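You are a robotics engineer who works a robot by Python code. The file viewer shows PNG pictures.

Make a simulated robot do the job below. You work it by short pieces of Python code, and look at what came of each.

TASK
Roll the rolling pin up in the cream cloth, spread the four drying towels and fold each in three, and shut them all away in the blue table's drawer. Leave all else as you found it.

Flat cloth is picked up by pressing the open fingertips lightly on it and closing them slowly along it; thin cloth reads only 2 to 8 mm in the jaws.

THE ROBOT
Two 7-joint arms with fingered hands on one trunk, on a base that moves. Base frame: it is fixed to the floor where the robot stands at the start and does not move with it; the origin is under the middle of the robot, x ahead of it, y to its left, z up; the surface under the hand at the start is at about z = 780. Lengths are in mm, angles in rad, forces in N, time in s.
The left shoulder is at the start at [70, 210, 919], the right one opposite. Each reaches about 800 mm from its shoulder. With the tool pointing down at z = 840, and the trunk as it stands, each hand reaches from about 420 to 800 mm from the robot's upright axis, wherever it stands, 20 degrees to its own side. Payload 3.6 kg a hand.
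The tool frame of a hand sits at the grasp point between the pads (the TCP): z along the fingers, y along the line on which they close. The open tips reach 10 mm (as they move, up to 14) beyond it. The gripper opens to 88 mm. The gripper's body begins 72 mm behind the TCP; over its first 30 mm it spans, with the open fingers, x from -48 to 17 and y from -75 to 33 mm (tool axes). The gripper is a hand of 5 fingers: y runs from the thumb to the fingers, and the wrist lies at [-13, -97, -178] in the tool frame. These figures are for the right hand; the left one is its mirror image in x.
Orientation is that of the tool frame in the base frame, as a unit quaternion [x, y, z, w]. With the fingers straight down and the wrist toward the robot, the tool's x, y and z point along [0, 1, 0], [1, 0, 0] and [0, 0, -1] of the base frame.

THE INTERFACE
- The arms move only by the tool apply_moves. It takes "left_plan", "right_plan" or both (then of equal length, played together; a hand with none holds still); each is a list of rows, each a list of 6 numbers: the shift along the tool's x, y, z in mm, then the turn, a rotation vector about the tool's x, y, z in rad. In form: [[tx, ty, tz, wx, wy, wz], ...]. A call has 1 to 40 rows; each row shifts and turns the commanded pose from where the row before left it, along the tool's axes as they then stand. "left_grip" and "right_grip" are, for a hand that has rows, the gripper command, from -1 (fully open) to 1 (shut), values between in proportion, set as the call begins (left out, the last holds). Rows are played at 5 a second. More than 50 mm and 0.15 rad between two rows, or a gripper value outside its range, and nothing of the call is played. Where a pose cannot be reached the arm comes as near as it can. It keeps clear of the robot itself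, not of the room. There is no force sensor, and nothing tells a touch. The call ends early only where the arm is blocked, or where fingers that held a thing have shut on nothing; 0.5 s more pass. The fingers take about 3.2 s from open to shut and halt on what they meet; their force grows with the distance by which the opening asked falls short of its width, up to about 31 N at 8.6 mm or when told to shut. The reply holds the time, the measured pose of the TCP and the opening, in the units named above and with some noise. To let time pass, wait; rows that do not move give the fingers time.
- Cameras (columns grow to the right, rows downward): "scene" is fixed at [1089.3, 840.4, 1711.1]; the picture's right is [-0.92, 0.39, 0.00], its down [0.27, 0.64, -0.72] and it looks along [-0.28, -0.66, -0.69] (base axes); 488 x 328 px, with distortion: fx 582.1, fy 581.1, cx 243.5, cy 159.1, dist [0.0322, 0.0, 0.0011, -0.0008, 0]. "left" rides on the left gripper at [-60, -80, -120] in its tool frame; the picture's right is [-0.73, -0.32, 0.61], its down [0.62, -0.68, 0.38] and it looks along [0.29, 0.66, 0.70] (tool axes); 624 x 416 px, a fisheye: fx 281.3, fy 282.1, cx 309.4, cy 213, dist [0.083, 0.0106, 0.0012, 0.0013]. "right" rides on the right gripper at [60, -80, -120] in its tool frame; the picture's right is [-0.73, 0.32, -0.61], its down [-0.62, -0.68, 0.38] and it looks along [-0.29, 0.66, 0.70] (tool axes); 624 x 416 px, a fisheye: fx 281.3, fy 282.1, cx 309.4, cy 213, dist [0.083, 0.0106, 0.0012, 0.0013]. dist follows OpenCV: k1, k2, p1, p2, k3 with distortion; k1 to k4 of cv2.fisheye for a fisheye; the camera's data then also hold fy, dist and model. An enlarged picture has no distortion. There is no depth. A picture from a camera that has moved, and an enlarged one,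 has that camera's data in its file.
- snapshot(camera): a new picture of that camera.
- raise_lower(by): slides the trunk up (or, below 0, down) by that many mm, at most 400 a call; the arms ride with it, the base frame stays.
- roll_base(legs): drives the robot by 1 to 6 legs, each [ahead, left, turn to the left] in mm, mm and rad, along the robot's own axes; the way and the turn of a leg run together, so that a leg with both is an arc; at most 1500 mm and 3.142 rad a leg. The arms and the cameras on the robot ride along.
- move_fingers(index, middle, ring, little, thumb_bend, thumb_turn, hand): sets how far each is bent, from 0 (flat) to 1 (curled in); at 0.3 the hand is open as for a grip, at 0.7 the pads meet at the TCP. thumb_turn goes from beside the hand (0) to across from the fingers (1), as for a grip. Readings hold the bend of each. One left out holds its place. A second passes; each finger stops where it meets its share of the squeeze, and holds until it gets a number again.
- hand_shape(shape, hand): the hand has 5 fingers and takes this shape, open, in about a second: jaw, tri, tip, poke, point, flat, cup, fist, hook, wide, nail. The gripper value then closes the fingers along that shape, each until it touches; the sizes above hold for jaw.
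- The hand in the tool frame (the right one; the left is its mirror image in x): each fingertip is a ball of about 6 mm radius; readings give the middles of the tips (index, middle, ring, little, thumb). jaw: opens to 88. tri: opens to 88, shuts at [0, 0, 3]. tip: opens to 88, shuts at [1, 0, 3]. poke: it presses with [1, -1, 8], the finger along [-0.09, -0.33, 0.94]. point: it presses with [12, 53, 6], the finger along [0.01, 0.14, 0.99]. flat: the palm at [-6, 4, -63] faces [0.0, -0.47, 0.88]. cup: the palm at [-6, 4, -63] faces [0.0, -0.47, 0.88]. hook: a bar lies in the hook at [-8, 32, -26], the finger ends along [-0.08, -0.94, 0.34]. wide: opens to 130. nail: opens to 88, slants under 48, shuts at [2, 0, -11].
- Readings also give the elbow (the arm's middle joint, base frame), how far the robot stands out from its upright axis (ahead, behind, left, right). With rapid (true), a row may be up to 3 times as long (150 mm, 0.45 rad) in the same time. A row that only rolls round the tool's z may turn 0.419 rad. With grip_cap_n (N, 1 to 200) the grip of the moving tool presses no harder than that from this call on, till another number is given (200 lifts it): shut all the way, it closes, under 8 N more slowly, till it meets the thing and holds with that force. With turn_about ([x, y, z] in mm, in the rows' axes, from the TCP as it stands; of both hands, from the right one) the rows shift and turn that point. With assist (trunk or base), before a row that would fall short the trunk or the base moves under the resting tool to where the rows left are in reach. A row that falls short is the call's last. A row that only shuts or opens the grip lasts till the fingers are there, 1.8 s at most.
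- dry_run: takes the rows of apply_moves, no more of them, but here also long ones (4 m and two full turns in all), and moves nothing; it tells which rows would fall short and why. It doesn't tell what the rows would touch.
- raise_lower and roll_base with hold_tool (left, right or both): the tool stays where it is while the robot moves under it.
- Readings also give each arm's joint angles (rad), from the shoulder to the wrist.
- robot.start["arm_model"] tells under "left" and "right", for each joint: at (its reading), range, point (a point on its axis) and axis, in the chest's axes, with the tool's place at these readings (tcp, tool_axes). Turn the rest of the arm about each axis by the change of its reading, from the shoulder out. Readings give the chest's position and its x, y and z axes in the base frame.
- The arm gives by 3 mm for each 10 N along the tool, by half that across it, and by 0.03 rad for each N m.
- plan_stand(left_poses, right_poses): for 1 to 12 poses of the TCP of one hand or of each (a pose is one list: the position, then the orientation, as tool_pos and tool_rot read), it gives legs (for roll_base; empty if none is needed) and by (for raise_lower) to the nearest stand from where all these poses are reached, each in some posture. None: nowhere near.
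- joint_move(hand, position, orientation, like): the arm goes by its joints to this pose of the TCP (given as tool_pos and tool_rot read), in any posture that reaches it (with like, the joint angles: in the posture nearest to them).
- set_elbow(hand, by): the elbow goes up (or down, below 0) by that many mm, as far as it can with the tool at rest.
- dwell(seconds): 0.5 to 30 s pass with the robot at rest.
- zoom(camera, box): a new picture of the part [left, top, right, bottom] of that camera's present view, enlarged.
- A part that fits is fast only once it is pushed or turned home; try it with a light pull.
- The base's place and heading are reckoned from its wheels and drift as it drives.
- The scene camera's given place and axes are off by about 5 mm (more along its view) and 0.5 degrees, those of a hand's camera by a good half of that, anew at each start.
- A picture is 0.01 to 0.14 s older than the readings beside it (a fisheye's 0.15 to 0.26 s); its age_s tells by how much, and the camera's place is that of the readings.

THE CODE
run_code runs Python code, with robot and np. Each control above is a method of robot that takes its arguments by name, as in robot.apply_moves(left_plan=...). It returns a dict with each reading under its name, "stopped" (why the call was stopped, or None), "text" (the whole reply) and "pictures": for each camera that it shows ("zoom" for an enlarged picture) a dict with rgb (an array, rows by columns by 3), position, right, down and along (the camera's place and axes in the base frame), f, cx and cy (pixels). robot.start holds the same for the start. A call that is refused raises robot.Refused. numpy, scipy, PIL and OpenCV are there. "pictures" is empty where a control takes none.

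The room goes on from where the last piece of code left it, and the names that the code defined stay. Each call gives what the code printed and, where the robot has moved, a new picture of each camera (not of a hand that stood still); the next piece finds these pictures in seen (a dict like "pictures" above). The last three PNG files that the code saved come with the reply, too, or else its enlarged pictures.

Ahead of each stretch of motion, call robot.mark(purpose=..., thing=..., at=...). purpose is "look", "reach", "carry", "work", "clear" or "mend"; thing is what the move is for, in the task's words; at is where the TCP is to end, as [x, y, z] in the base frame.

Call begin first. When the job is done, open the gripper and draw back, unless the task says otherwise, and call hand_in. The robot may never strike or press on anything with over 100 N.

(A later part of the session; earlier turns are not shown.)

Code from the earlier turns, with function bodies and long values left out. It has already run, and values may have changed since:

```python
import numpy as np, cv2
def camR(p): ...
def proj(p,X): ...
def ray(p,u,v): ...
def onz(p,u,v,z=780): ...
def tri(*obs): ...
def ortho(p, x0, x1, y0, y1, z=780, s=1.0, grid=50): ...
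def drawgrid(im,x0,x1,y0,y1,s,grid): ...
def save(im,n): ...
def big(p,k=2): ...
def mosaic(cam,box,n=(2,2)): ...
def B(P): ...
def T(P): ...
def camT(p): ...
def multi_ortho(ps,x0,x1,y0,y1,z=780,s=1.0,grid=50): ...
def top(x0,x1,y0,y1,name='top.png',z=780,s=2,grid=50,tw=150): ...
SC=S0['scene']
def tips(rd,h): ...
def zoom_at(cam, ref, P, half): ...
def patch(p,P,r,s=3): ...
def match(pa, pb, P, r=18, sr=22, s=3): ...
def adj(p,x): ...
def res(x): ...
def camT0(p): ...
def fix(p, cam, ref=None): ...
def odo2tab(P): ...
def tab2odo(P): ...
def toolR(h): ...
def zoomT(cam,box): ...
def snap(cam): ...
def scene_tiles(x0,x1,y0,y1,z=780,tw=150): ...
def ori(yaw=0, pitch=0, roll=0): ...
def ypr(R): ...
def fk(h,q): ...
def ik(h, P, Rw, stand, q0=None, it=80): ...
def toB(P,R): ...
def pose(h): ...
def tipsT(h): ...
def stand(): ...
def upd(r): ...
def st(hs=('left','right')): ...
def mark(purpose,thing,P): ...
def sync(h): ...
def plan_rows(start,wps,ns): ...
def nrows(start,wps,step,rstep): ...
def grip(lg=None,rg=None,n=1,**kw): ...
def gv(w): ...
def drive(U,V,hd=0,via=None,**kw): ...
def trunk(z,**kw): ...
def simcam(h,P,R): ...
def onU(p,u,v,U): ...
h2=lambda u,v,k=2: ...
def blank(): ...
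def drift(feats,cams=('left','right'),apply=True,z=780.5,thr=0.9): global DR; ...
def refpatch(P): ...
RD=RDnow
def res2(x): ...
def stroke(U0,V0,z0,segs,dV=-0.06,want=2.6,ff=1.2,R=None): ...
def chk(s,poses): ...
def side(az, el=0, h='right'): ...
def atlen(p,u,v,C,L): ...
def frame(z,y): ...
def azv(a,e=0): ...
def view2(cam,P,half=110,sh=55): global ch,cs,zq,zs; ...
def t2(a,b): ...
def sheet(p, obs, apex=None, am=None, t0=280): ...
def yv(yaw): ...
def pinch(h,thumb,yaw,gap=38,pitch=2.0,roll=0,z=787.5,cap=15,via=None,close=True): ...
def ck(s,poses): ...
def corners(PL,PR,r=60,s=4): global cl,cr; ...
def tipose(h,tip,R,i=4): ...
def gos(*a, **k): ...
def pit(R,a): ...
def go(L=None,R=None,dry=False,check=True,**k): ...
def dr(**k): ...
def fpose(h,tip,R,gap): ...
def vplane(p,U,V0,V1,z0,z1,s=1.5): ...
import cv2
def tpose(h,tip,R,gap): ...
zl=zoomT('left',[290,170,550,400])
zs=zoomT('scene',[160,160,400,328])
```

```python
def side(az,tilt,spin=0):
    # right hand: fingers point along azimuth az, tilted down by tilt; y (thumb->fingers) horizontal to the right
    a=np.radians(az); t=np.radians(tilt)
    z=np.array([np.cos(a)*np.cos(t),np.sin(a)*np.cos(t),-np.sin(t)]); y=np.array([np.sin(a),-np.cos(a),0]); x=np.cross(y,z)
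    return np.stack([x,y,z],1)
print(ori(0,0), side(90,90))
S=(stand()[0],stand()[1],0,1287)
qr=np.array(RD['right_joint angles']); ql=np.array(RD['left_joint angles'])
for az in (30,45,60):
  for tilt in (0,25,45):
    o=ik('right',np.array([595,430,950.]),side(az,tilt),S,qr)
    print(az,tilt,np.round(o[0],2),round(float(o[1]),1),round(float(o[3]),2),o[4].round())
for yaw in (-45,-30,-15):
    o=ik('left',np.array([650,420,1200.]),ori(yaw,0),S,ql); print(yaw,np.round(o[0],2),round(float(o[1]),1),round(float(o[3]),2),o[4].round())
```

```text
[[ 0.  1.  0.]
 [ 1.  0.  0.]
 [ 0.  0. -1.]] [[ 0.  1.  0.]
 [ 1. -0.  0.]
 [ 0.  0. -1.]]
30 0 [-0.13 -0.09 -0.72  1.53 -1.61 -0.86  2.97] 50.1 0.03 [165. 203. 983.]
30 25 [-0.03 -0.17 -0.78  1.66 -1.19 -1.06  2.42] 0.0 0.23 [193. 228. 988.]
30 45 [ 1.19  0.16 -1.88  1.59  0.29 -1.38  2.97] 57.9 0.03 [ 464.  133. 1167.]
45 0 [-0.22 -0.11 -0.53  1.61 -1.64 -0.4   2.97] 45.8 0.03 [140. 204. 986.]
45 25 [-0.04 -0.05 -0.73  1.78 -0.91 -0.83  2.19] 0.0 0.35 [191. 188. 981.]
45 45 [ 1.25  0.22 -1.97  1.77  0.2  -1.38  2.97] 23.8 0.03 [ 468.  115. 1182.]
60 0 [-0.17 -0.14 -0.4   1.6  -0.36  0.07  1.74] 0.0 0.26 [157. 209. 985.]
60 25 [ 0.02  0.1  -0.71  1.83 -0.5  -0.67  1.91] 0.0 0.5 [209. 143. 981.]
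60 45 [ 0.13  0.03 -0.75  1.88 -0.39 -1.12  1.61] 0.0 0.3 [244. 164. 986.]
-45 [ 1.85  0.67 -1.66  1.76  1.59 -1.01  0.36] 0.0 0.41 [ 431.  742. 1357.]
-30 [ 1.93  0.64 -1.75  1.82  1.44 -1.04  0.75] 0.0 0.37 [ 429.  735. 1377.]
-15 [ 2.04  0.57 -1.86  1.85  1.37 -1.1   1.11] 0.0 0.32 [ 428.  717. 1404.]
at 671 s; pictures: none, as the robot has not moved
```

```python
print(RD['trunk travel left (down, up)'])
mark('reach','yellow towel: second corner',[600,400,990])
Lp=[(np.array([650,540,1170.]),ori(-35,0)),(np.array([660,480,1235.]),ori(-15,0)),(np.array([660,440,1250.]),ori(0,0))]
Rp=[(np.array([620,170,1080.]),side(100,80)),(np.array([605,175,1050.]),side(92,66)),(np.array([595,185,1030.]),side(85,52))]
print(dr(L=Lp,R=Rp))
go(L=Lp,R=Rp,rg=gv(60),step=25,hold=3)
st()
```

```text
[-825.0, 115.0]
every row is in reach
left [ 660.7  439.2 1250.8] [ 0.   0.3 -0. ] err [ 0.7 -0.8  0.8] gap 3.2
right [ 595.1  183.3 1029.9] [-4.7  0.  37.8] err [ 0.1 -1.7 -0.1] gap 60.3
left [ 660.7  439.2 1250.8] [ 0.   0.3 -0. ] gap 3.2 q [ 2.18  0.55 -1.88  1.8   1.45 -1.25  1.28]
right [ 595.1  183.3 1029.9] [-4.7  0.  37.8] gap 60.3 q [ 1.    1.26 -1.38  2.14  0.78 -0.56  1.49]
stand [ 113.1  364.8   -0.2 1289.8] t 673.8
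at 674 s; pictures: scene, right, left
```

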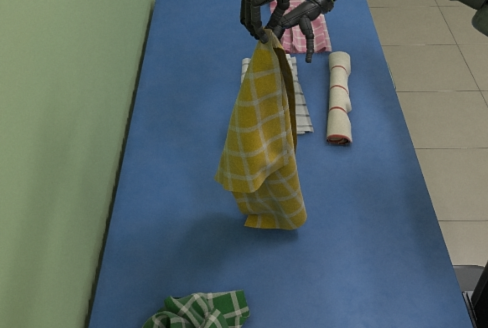

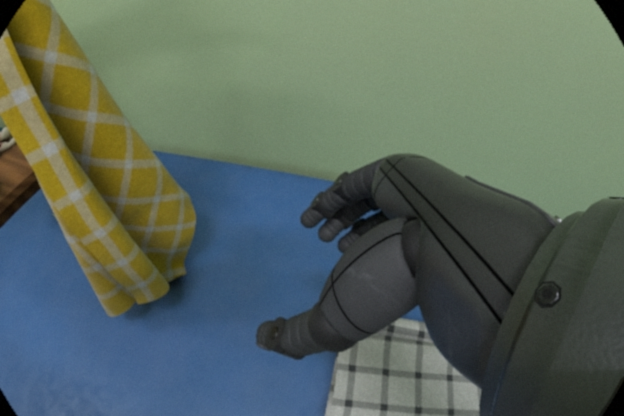

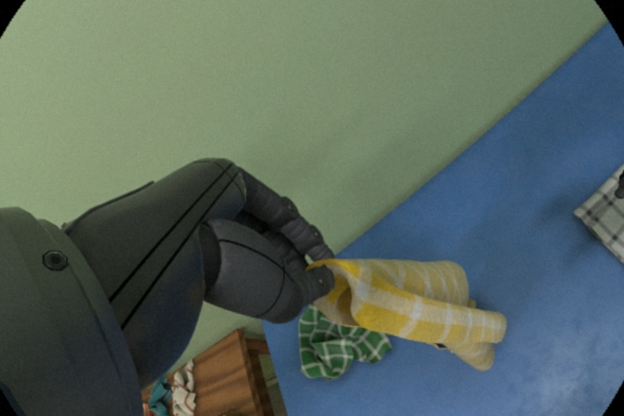

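```python
zl=zoomT('left',[300,220,520,400]); save(zl['rgb'],'a.png')
zs=zoomT('scene',[190,20,340,240]); save(cv2.resize(zs['rgb'],None,fx=2.5,fy=2.5,interpolation=cv2.INTER_CUBIC),'b.png')
zr=zoomT('right',[0,40,240,330]); save(zr['rgb'],'c.png')
print(zs['rgb'].shape)
```

```text
(327, 488, 3)
at 678 s; pictures: a.png, b.png, c.png
```

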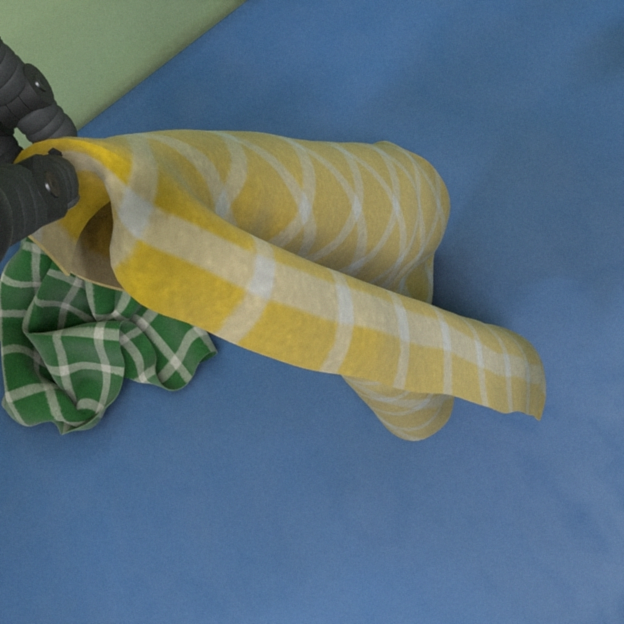

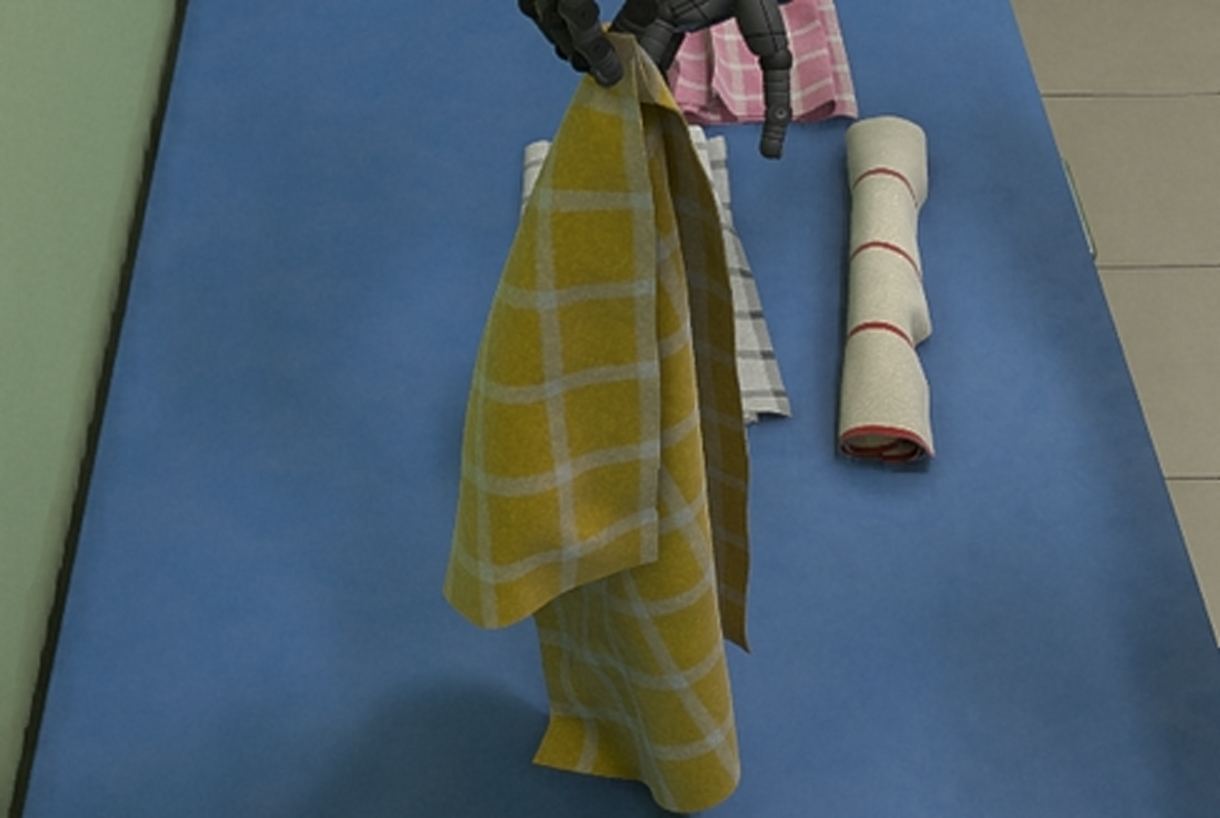

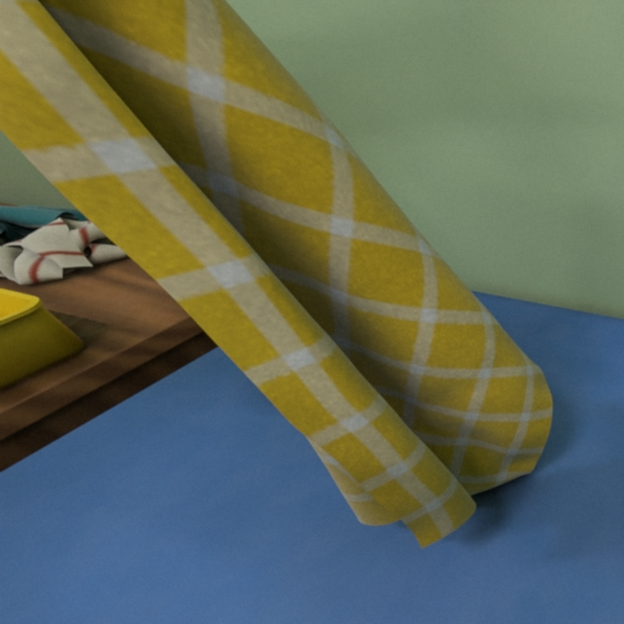

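```python
H=np.array([660.7,439.2,1250.8])
for z in (940,960,980,1000):
    P=onz(zs,657/2.5,560/2.5,z); print('A2',P.round(),np.linalg.norm(P-H).round())
for z in (900,930,960,980):
    P=onz(zs,480/2.5,628/2.5,z); print('fold',P.round(),np.linalg.norm(P-H).round())
print('A3',tri((zl,541,419),(zs,749/2.5,652/2.5),(zr,422,548)))
print('near flute',tri((zl,420,440),(zs,715/2.5,806/2.5),(zr,366,526)))
print('B',onz(zs,533/2.5,763/2.5,782))
print('short edge top',tri((zl,70,273),(zs,640/2.5,100/2.5)))
for z in (800,830,860): print('far flute',onz(zr,535,470,z).round(), onz(zl,440,175,z).round())
```

```text
A2 [630. 422. 940.] 313.0
A2 [631. 442. 960.] 292.0
A2 [633. 462. 980.] 273.0
A2 [ 635.  482. 1000.] 256.0
fold [719. 430. 900.] 356.0
fold [718. 458. 930.] 326.0
fold [717. 487. 960.] 300.0
fold [717. 506. 980.] 284.0
A3 (array([573.3, 398.9, 844.8]), [5.5, 2.3, 3.6])
near flute (array([588.5, 476.6, 813.3]), [4.9, 8.2, 4.4])
B [691.915 421.397 782.   ]
short edge top (array([ 645.8,  454.1, 1229.6]), [3.7, 3.7])
far flute [681. 375. 800.] [720. 347. 800.]
far flute [667. 357. 830.] [713. 349. 830.]
far flute [653. 339. 860.] [705. 351. 860.]
at 678 s; pictures: none, as the robot has not moved
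```

```python
Lp=[(np.array([650,440,1275.]),ori(20,0)),(np.array([635,440,1278.]),ori(45,0))]
print(dr(L=Lp))
Lp2=Lp+[(np.array([640,480,1150.]),ori(45,0)),(np.array([645,600,1000.]),ori(45,0)),(np.array([645,760,860.]),ori(45,0))]
print(dr(L=Lp2))
for P,yw in (([635,440,1278.],45),([650,470,1270.],40),([645,600,1000.],45),([645,760,860.],45)):
    o=ik('left',np.array(P),ori(yw,0),(113,365,0,1290),np.array(RD['left_joint angles'])); print(np.round(o[0],2),round(float(o[1]),1),round(float(o[3]),2),o[4].round())
```

```text
every row is in reach
every row is in reach
[ 2.54  0.13 -2.31  1.62  1.94 -1.36  1.88] 0.0 0.05 [ 371.  593. 1532.]
[ 2.49  0.25 -2.29  1.66  1.81 -1.34  1.8 ] 0.0 0.08 [ 380.  630. 1519.]
[ 1.77  0.69 -2.21  1.86  0.96 -1.33  2.14] 0.0 0.08 [ 430.  754. 1324.]
[ 0.97  0.99 -1.54  1.49  0.52 -1.07  1.73] 0.0 0.35 [ 341.  816. 1183.]
at 680 s; pictures: scene
```

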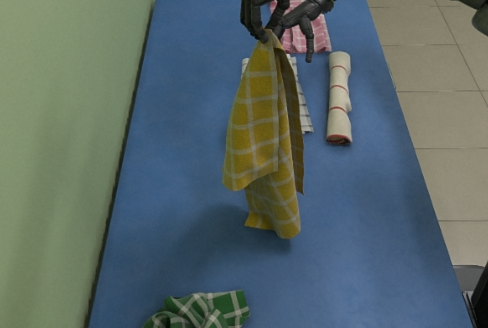

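```python
mark('work','yellow towel: spread',[645,760,860])
go(L=[(np.array([650,440,1280.]),ori(20,0)),(np.array([640,440,1285.]),ori(42,0))],step=20,rstep=0.07,hold=5)
zl=zoomT('left',[300,200,520,400]); save(zl['rgb'],'a.png')
zs=zoomT('scene',[190,0,360,240]); save(cv2.resize(zs['rgb'],None,fx=2.5,fy=2.5,interpolation=cv2.INTER_CUBIC),'b.png')
zr=zoomT('right',[0,20,240,310]); save(zr['rgb'],'c.png')
```

```text
left [ 639.6  439.5 1285.2] [41.8 -0.1 -0.1] err [-0.4 -0.5  0.2] gap 3.2
at 685 s; pictures: scene, left, a.png, b.png, c.png
```

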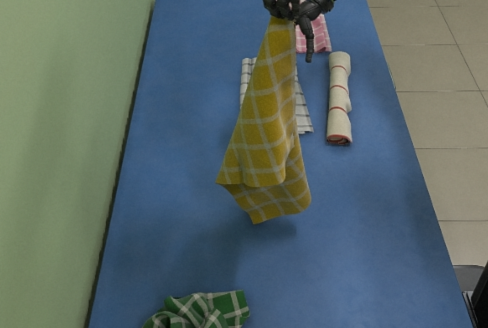

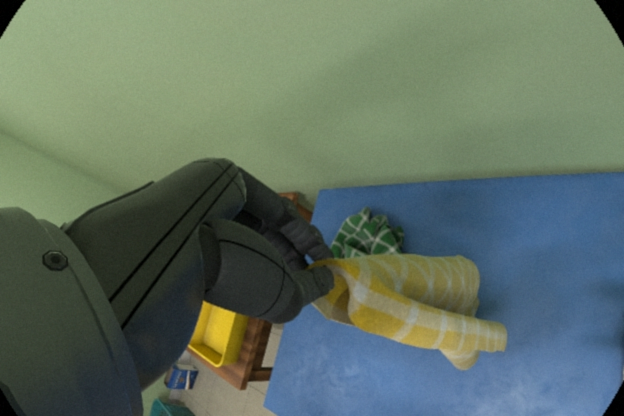

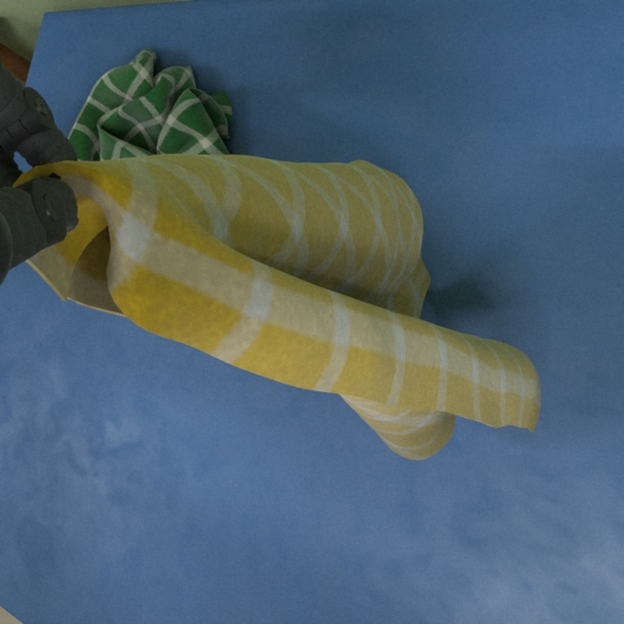

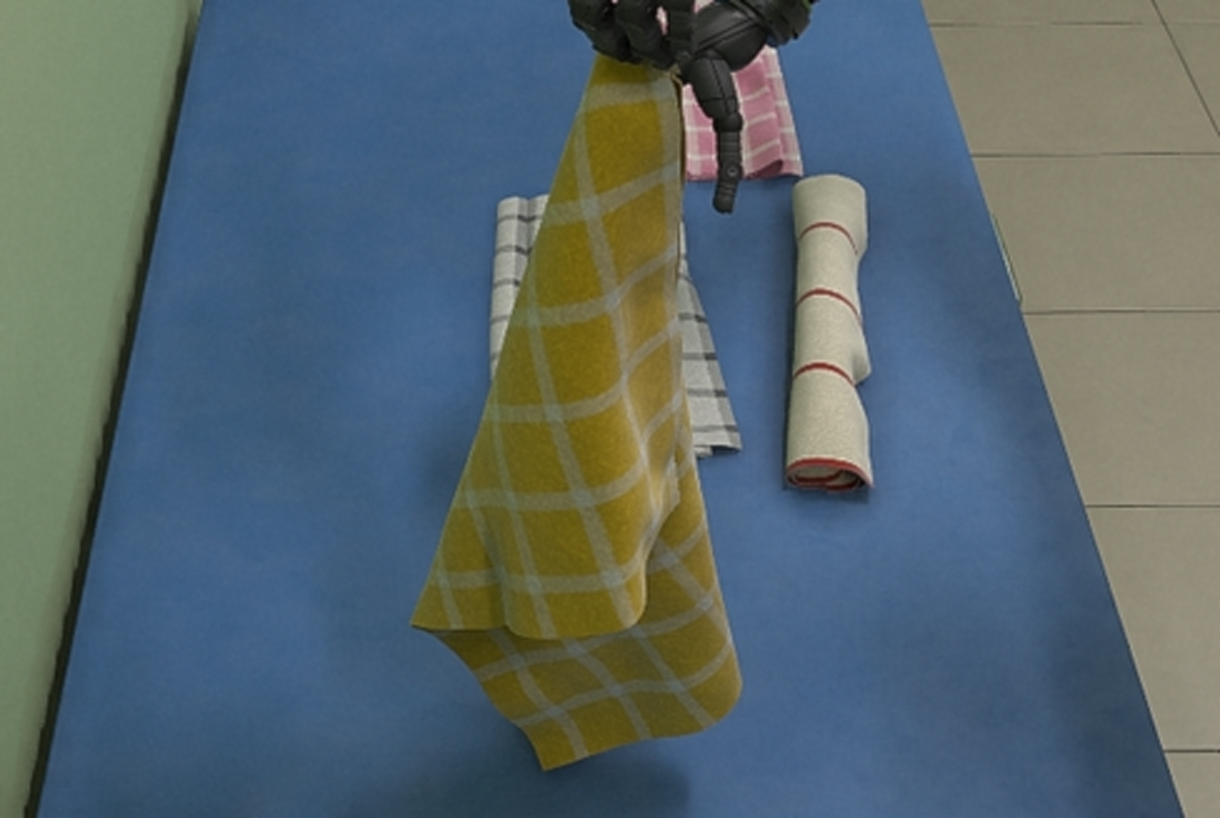

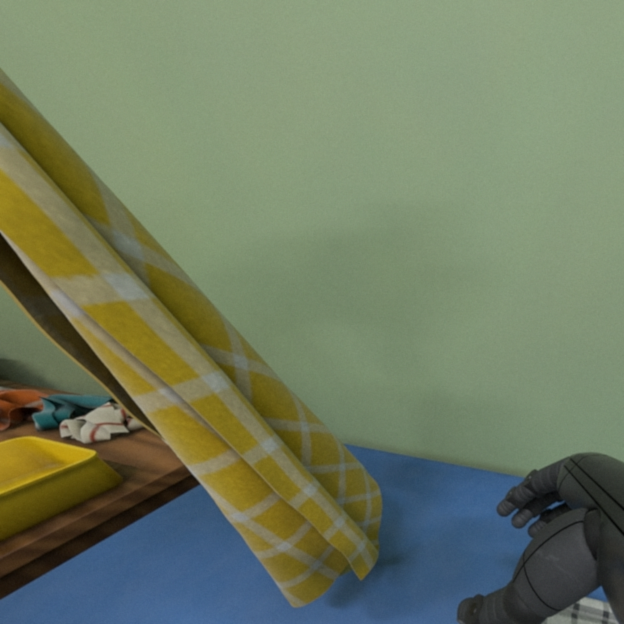

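```python
Lp=[(np.array([635,455,1200.]),ori(42,0)),(np.array([625,540,1080.]),ori(42,0)),(np.array([615,650,960.]),ori(42,0)),(np.array([610,750,865.]),ori(42,0))]
go(L=Lp,step=22)
zs=zoom_at('scene',fix(SC,'scene'),[600,480,790],100); save(cv2.resize(zs['rgb'],None,fx=2,fy=2,interpolation=cv2.INTER_CUBIC),'a.png')
zr=zoomT('right',[60,100,340,380]); save(zr['rgb'],'c.png')
```

```text
left [610.5 749.2 865.1] [42.1  0.  -0.4] err [ 0.5 -0.8  0.1] gap 3.2
at 693 s; pictures: scene, left, a.png, c.png
```

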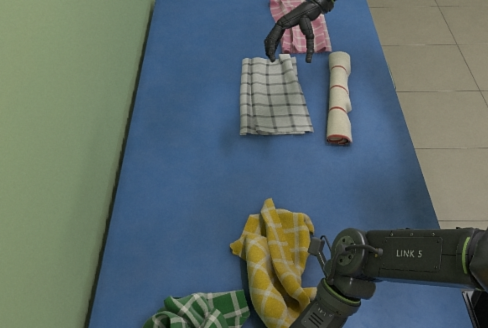

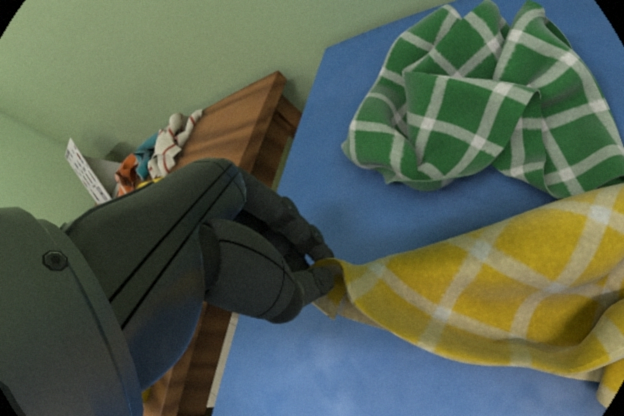

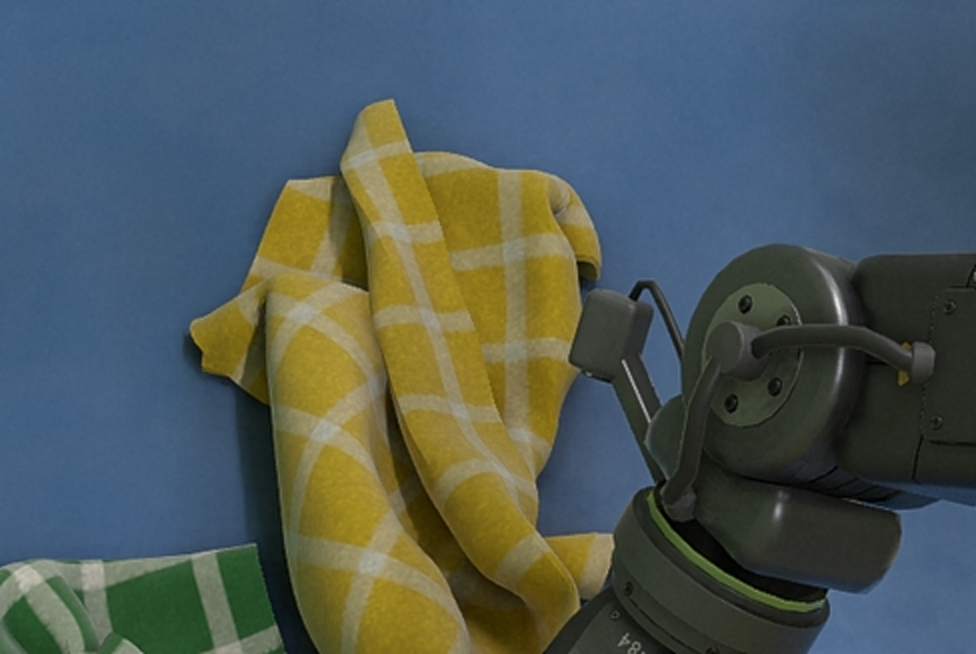

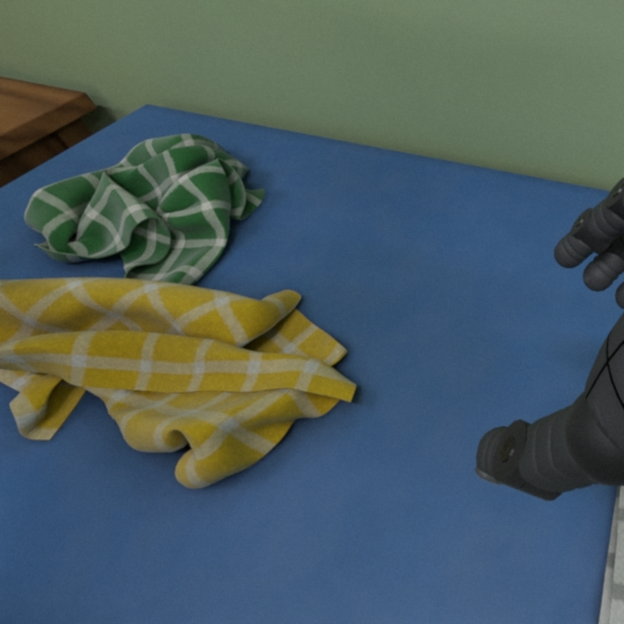

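```python
cr=snap('right')
z1=zoom_at('right',cr,[545,590,785],50); save(z1['rgb'],'a.png')
save(ortho(z1,480,640,500,680,782,4,10),'b.png')
cl=snap('left'); z2=zoomT('left',[470,300,624,416]); save(z2['rgb'],'c.png')
```

```text
at 693 s; pictures: a.png, b.png, c.png
```

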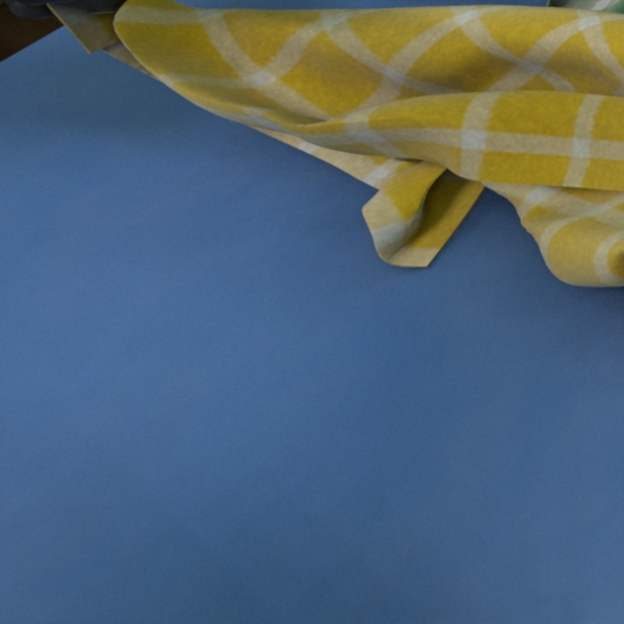

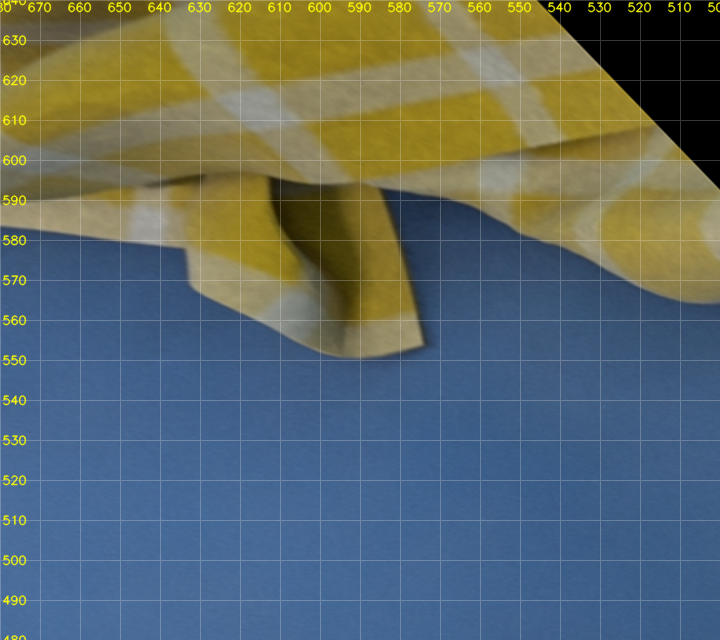

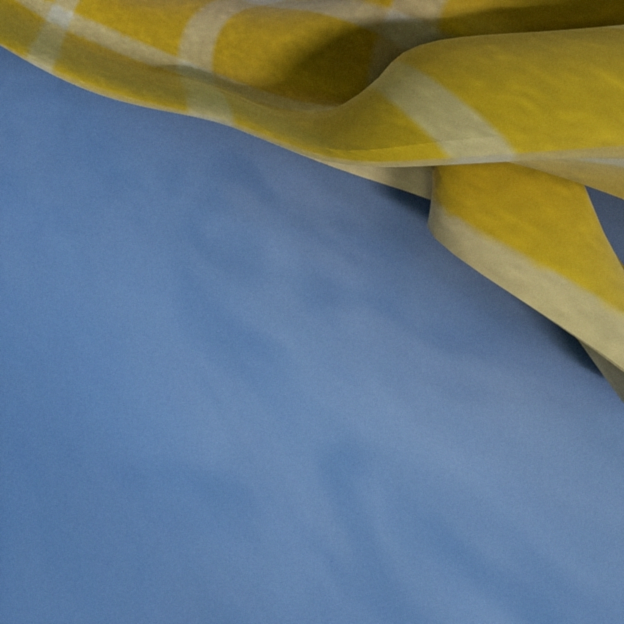

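```python
mark('reach','yellow towel: second corner',[565,598,790])
trunk(1170,hold_tool='both')
R2=ori(78,3)
Lp=[(np.array([610,755,866.]),ori(15,0)),(np.array([610,765,866.]),ori(-10,0)),(np.array([610,775,866.]),ori(-20,0))]
Rp=[(np.array([575,350,960.]),ori(30,0,15)),(np.array([555,520,895.]),ori(65,2)),(np.array([560,592,842.]),R2)]
print(ori(-4.7,0,37.8).round(2)); print(pose('right'))
go(L=Lp,R=Rp,rg=gv(46),step=40)
cr=snap('right')
z1=zoomT('right',[150,150,374,374]); save(z1['rgb'],'a.png')
save(ortho(zoom_at('right',cr,[570,600,785],110),500,640,520,680,782,5,10),'b.png'); print(tipsT('right'))
```

```text
[[ 0.06  1.    0.05]
 [ 0.79 -0.08  0.61]
 [ 0.61 -0.   -0.79]]
(array([ 595.083,  184.04 , 1030.7  ]), array([[ 0.065,  0.997,  0.049],
       [ 0.788, -0.082,  0.61 ],
       [ 0.612, -0.001, -0.791]]))
left [610.5 776.5 864.9] [-19.8  -0.4   0. ] err [ 0.5  1.5 -1.1] gap 3.2
right [562.3 592.2 842. ] [77.8  2.9 -0. ] err [ 2.3  0.2 -0. ] gap 46.2
[[563.768 621.822 839.275]
 [576.949 618.904 840.58 ]
 [590.986 616.643 843.429]
 [604.003 613.934 853.253]
 [555.804 563.231 838.794]]
at 700 s; pictures: scene, right, left, a.png, b.png
```

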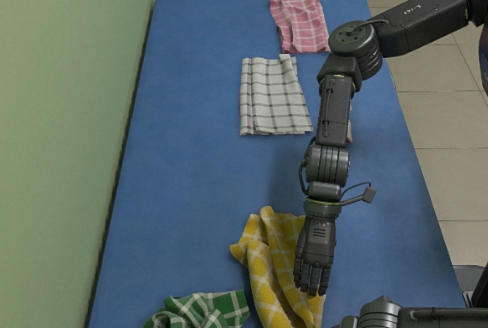

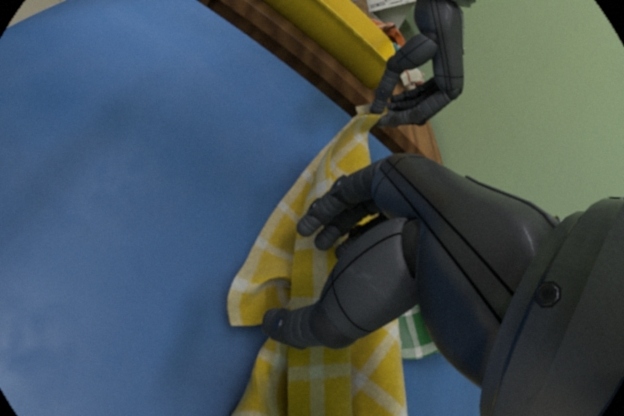

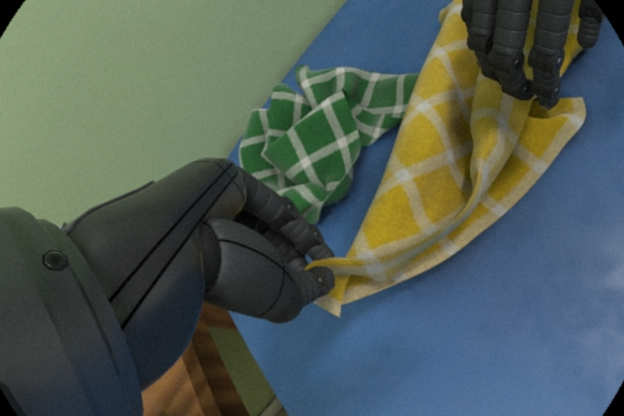

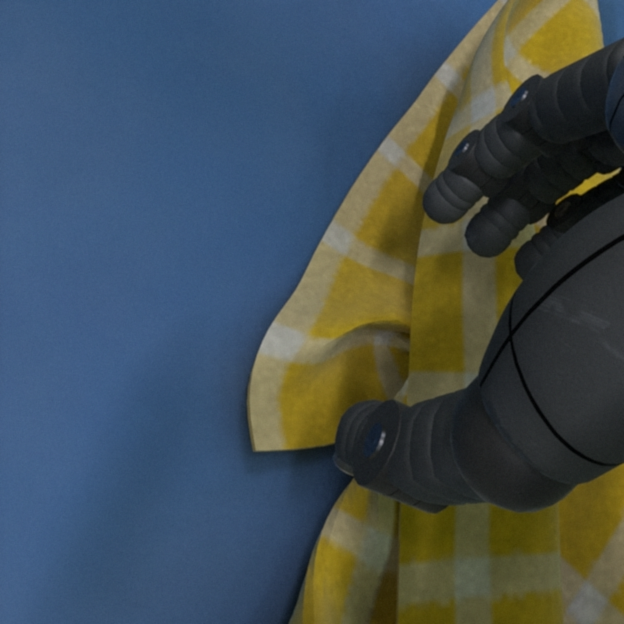

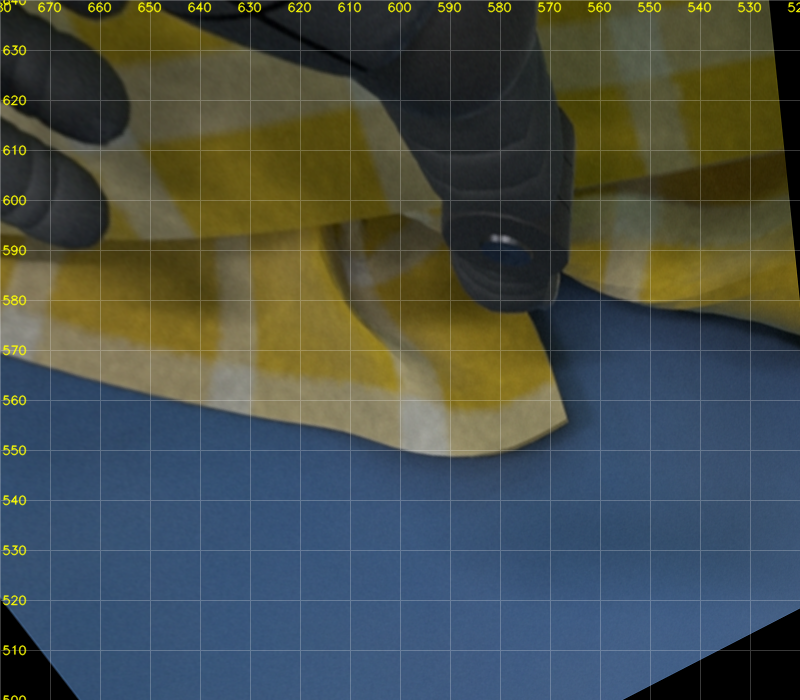

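```python
z2=zoomT('left',[490,70,610,190]); save(z2['rgb'],'a.png')
save(ortho(z2,500,640,520,680,782,5,10),'b.png')
```

```text
at 700 s; pictures: a.png, b.png
```

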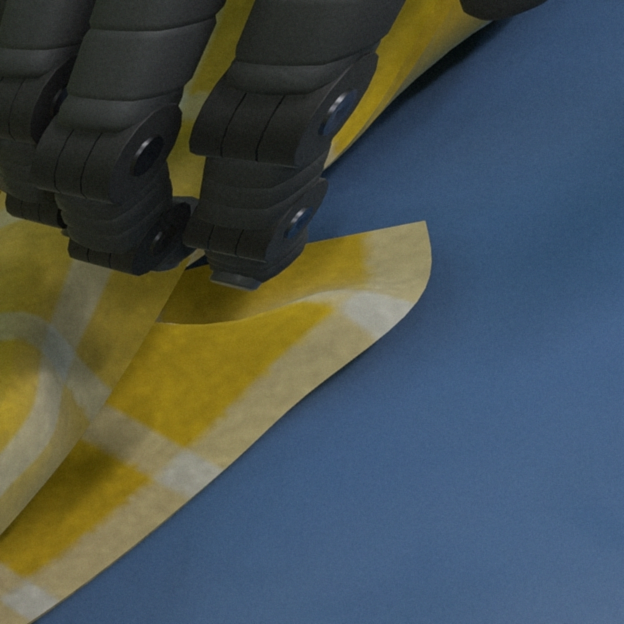

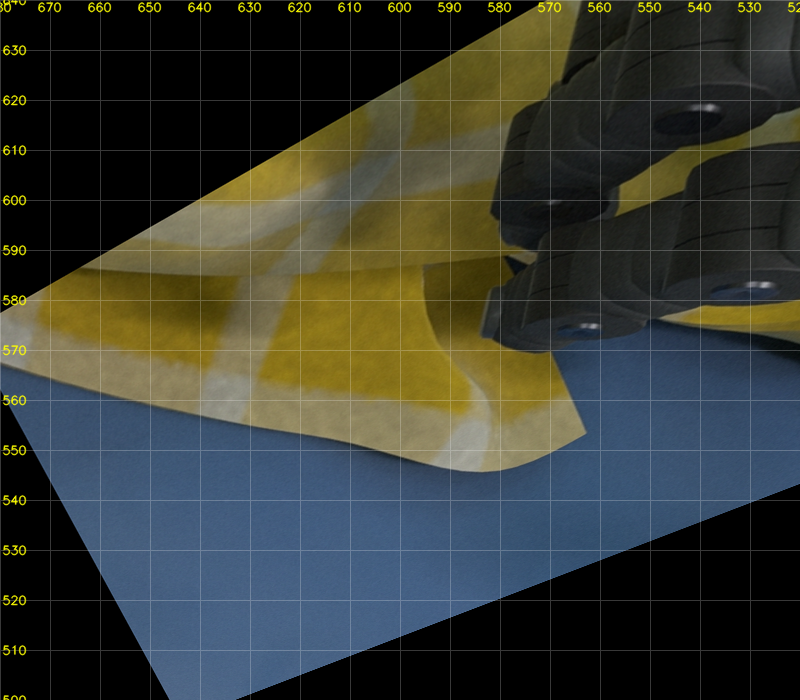

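```python
PB,RB=pinch('right',(561.5,574),83,gap=40,pitch=2,z=788)
gos(R=[(PB+[0,0,16],RB),(PB,RB)],rg=gv(40),step=16,grip_cap_n=15)
print(tipsT('right'))
a=zoomT('right',[194,180,374,350])['rgb']
d=np.array([*yv(83)[:2],0])
gos(R=[(PB+d*8,RB)],rg=gv(13),step=1.6,hold=2)
b=zoomT('right',[194,180,374,350])['rgb']
save(np.hstack([a,b]),'a.png'); print(tipsT('right'))
```

```text
right [566.8 599.5 790.8] [82.7  1.8 -0.1] err [ 2.1 -0.3  2.8] gap 40.5
[[564.766 625.284 788.288]
 [578.762 624.375 789.24 ]
 [593.007 622.276 791.756]
 [606.002 622.327 801.436]
 [563.464 573.214 787.961]]
right [568.3 608.7 789.9] [83.   2.2 -0.3] err [2.6 0.9 1.9] gap 9.7
[[564.427 615.697 787.523]
 [578.533 615.731 788.476]
 [592.138 612.517 788.999]
 [604.672 610.119 800.351]
 [566.879 602.214 789.34 ]]
at 704 s; pictures: scene, right, a.png
```

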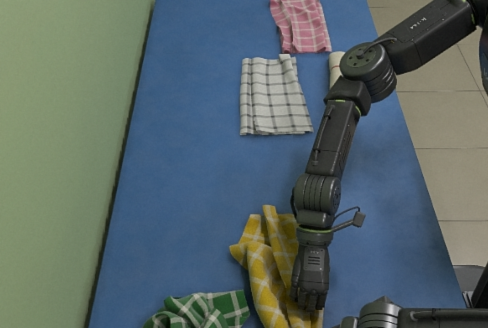

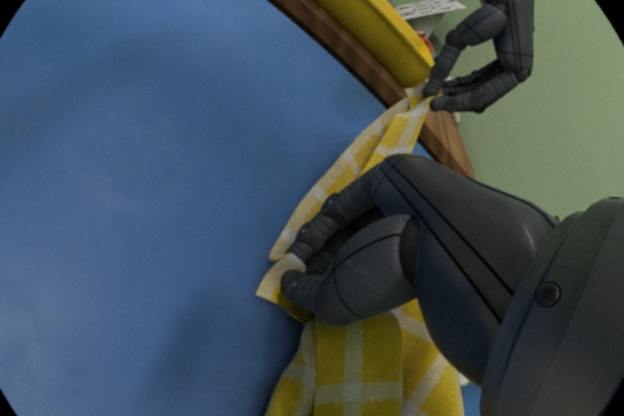

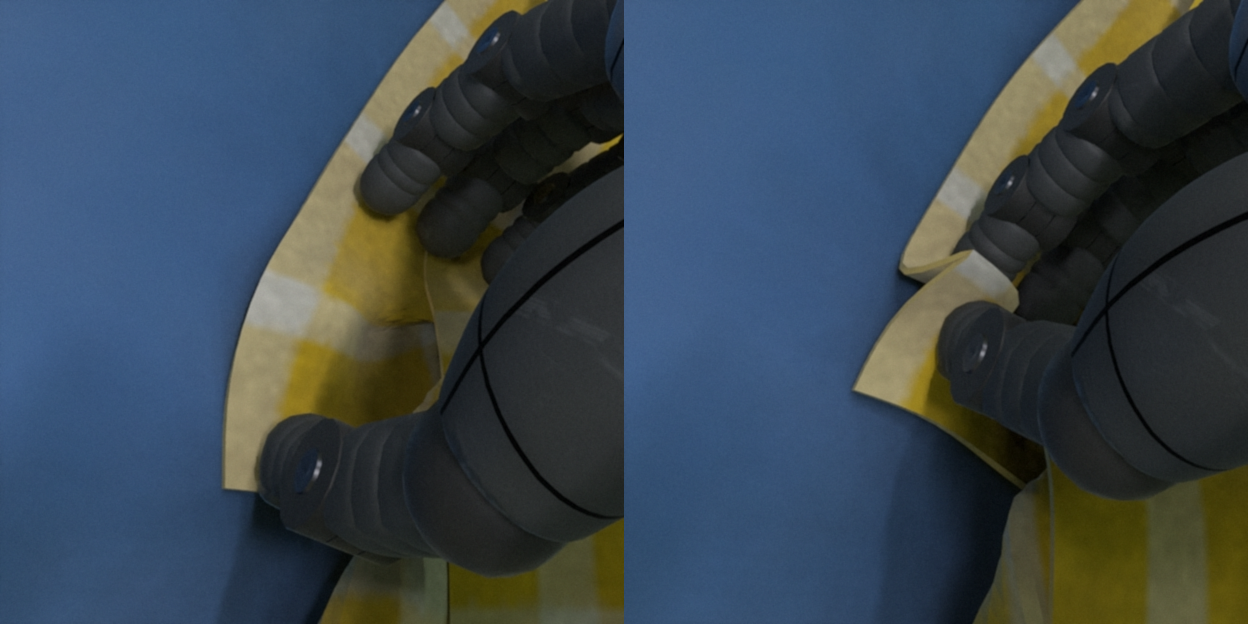

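```python
grip(rg=1,n=3,grip_cap_n=14)
mark('work','yellow towel: spread',[600,360,1240])
P=PB+d*8
go(R=[(P+[-3,0,16],RB),(P+[-18,-15,55],RB)],step=12)
b=zoomT('right',[194,180,374,350])['rgb']; save(b,'a.png')
```

```text
gaps 3.2 4.4
right [549.6 592.7 841.9] [82.7  2.  -0.2] err [ 2.  -0.1 -1.1] gap 3.2
at 707 s; pictures: scene, right, a.png
```

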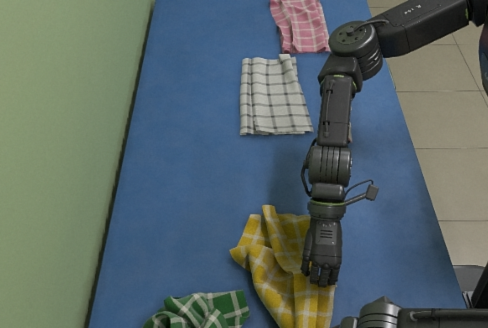

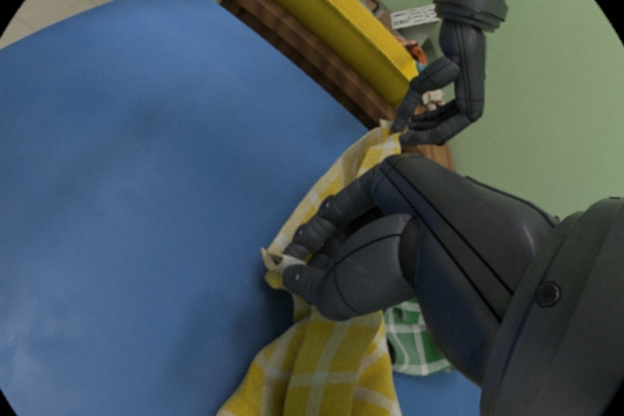

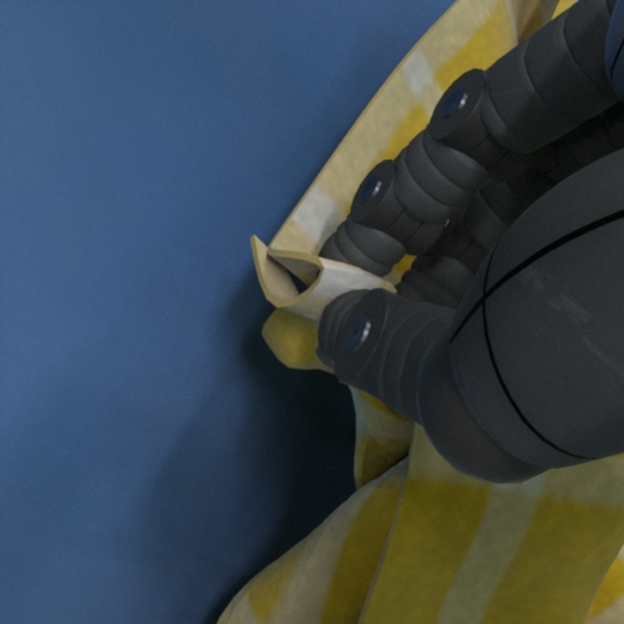

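```python
Lp=[(np.array([620,720,930.]),ori(-30,0)),(np.array([660,600,1020.]),ori(-40,0)),(np.array([700,478,1110.]),ori(-40,0))]
Rp=[(np.array([565,510,925.]),ori(70,0)),(np.array([630,372,1020.]),ori(52,0)),(np.array([700,243,1110.]),ori(40,0))]
go(L=Lp,R=Rp,step=26)
trunk(1295)
st()
zs=zoomT('scene',[170,0,400,240]); save(cv2.resize(zs['rgb'],None,fx=2,fy=2,interpolation=cv2.INTER_CUBIC),'b.png')
```

```text
left [ 699.9  475.1 1109.3] [-39.8  -0.2  -0.2] err [-0.1 -2.9 -0.7] gap 3.0
right [ 699.6  242.2 1110.9] [40.   0.   0.2] err [-0.4 -0.8  0.9] gap 0.0
left [ 700.3  475.5 1234.5] [-39.8  -0.2  -0.1] gap 3.0 q [ 2.02  0.7  -1.85  1.58  1.8  -0.95  0.19]
right [ 699.5  242.4 1236.9] [39.8  0.   0.2] gap 0.0 q [ 1.67  0.7  -1.33  1.58  1.53 -1.24  0.2 ]
stand [ 113.1  364.8   -0.2 1295.6] t 713.9
at 714 s; pictures: scene, right, left, b.png
```

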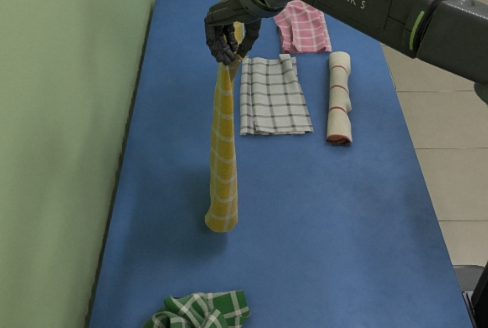

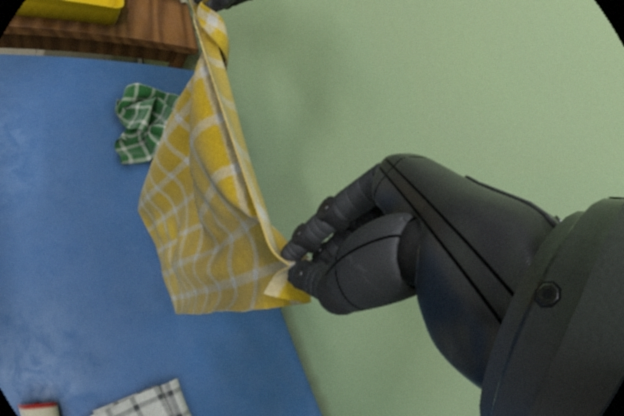

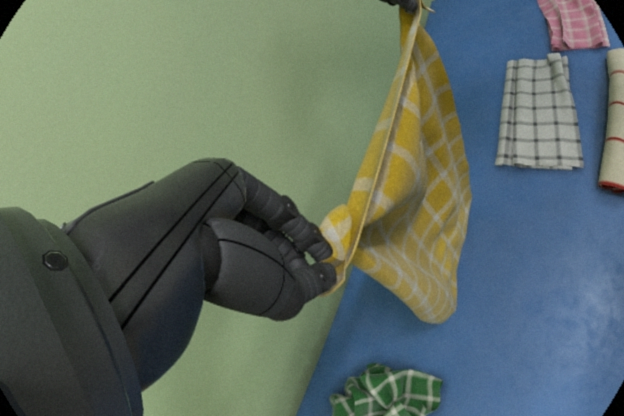

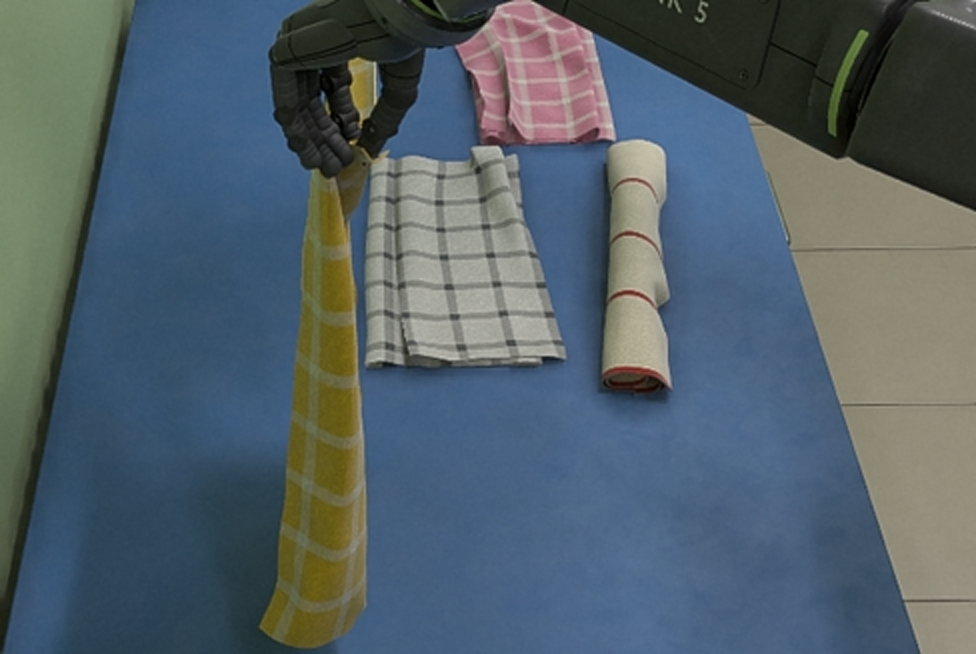

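```python
a=zoomT('left',[250,150,430,330])['rgb']; b=zoomT('right',[194,170,374,350])['rgb']
save(np.hstack([a,b]),'a.png')
a=zoomT('left',[280,0,560,330])['rgb']; b=zoomT('right',[80,0,360,330])['rgb']
save(np.hstack([a,b]),'b.png')
cl=snap('left'); cr=snap('right')
save(np.hstack([vplane(cl,700,150,570,780,1280),vplane(cr,700,150,570,780,1280)]),'c.png')
print(tipsT('left'),tipsT('right'))
```

```text
[[ 703.666  465.48  1230.467]
 [ 709.13   480.456 1231.775]
 [ 715.903  492.779 1234.072]
 [ 725.397  500.501 1244.95 ]
 [ 696.436  476.46  1234.017]] [[ 700.953  251.047 1232.319]
 [ 706.919  236.87  1234.876]
 [ 716.774  228.803 1237.942]
 [ 722.454  215.279 1245.901]
 [ 699.212  241.111 1237.397]]
at 718 s; pictures: a.png, b.png, c.png
```

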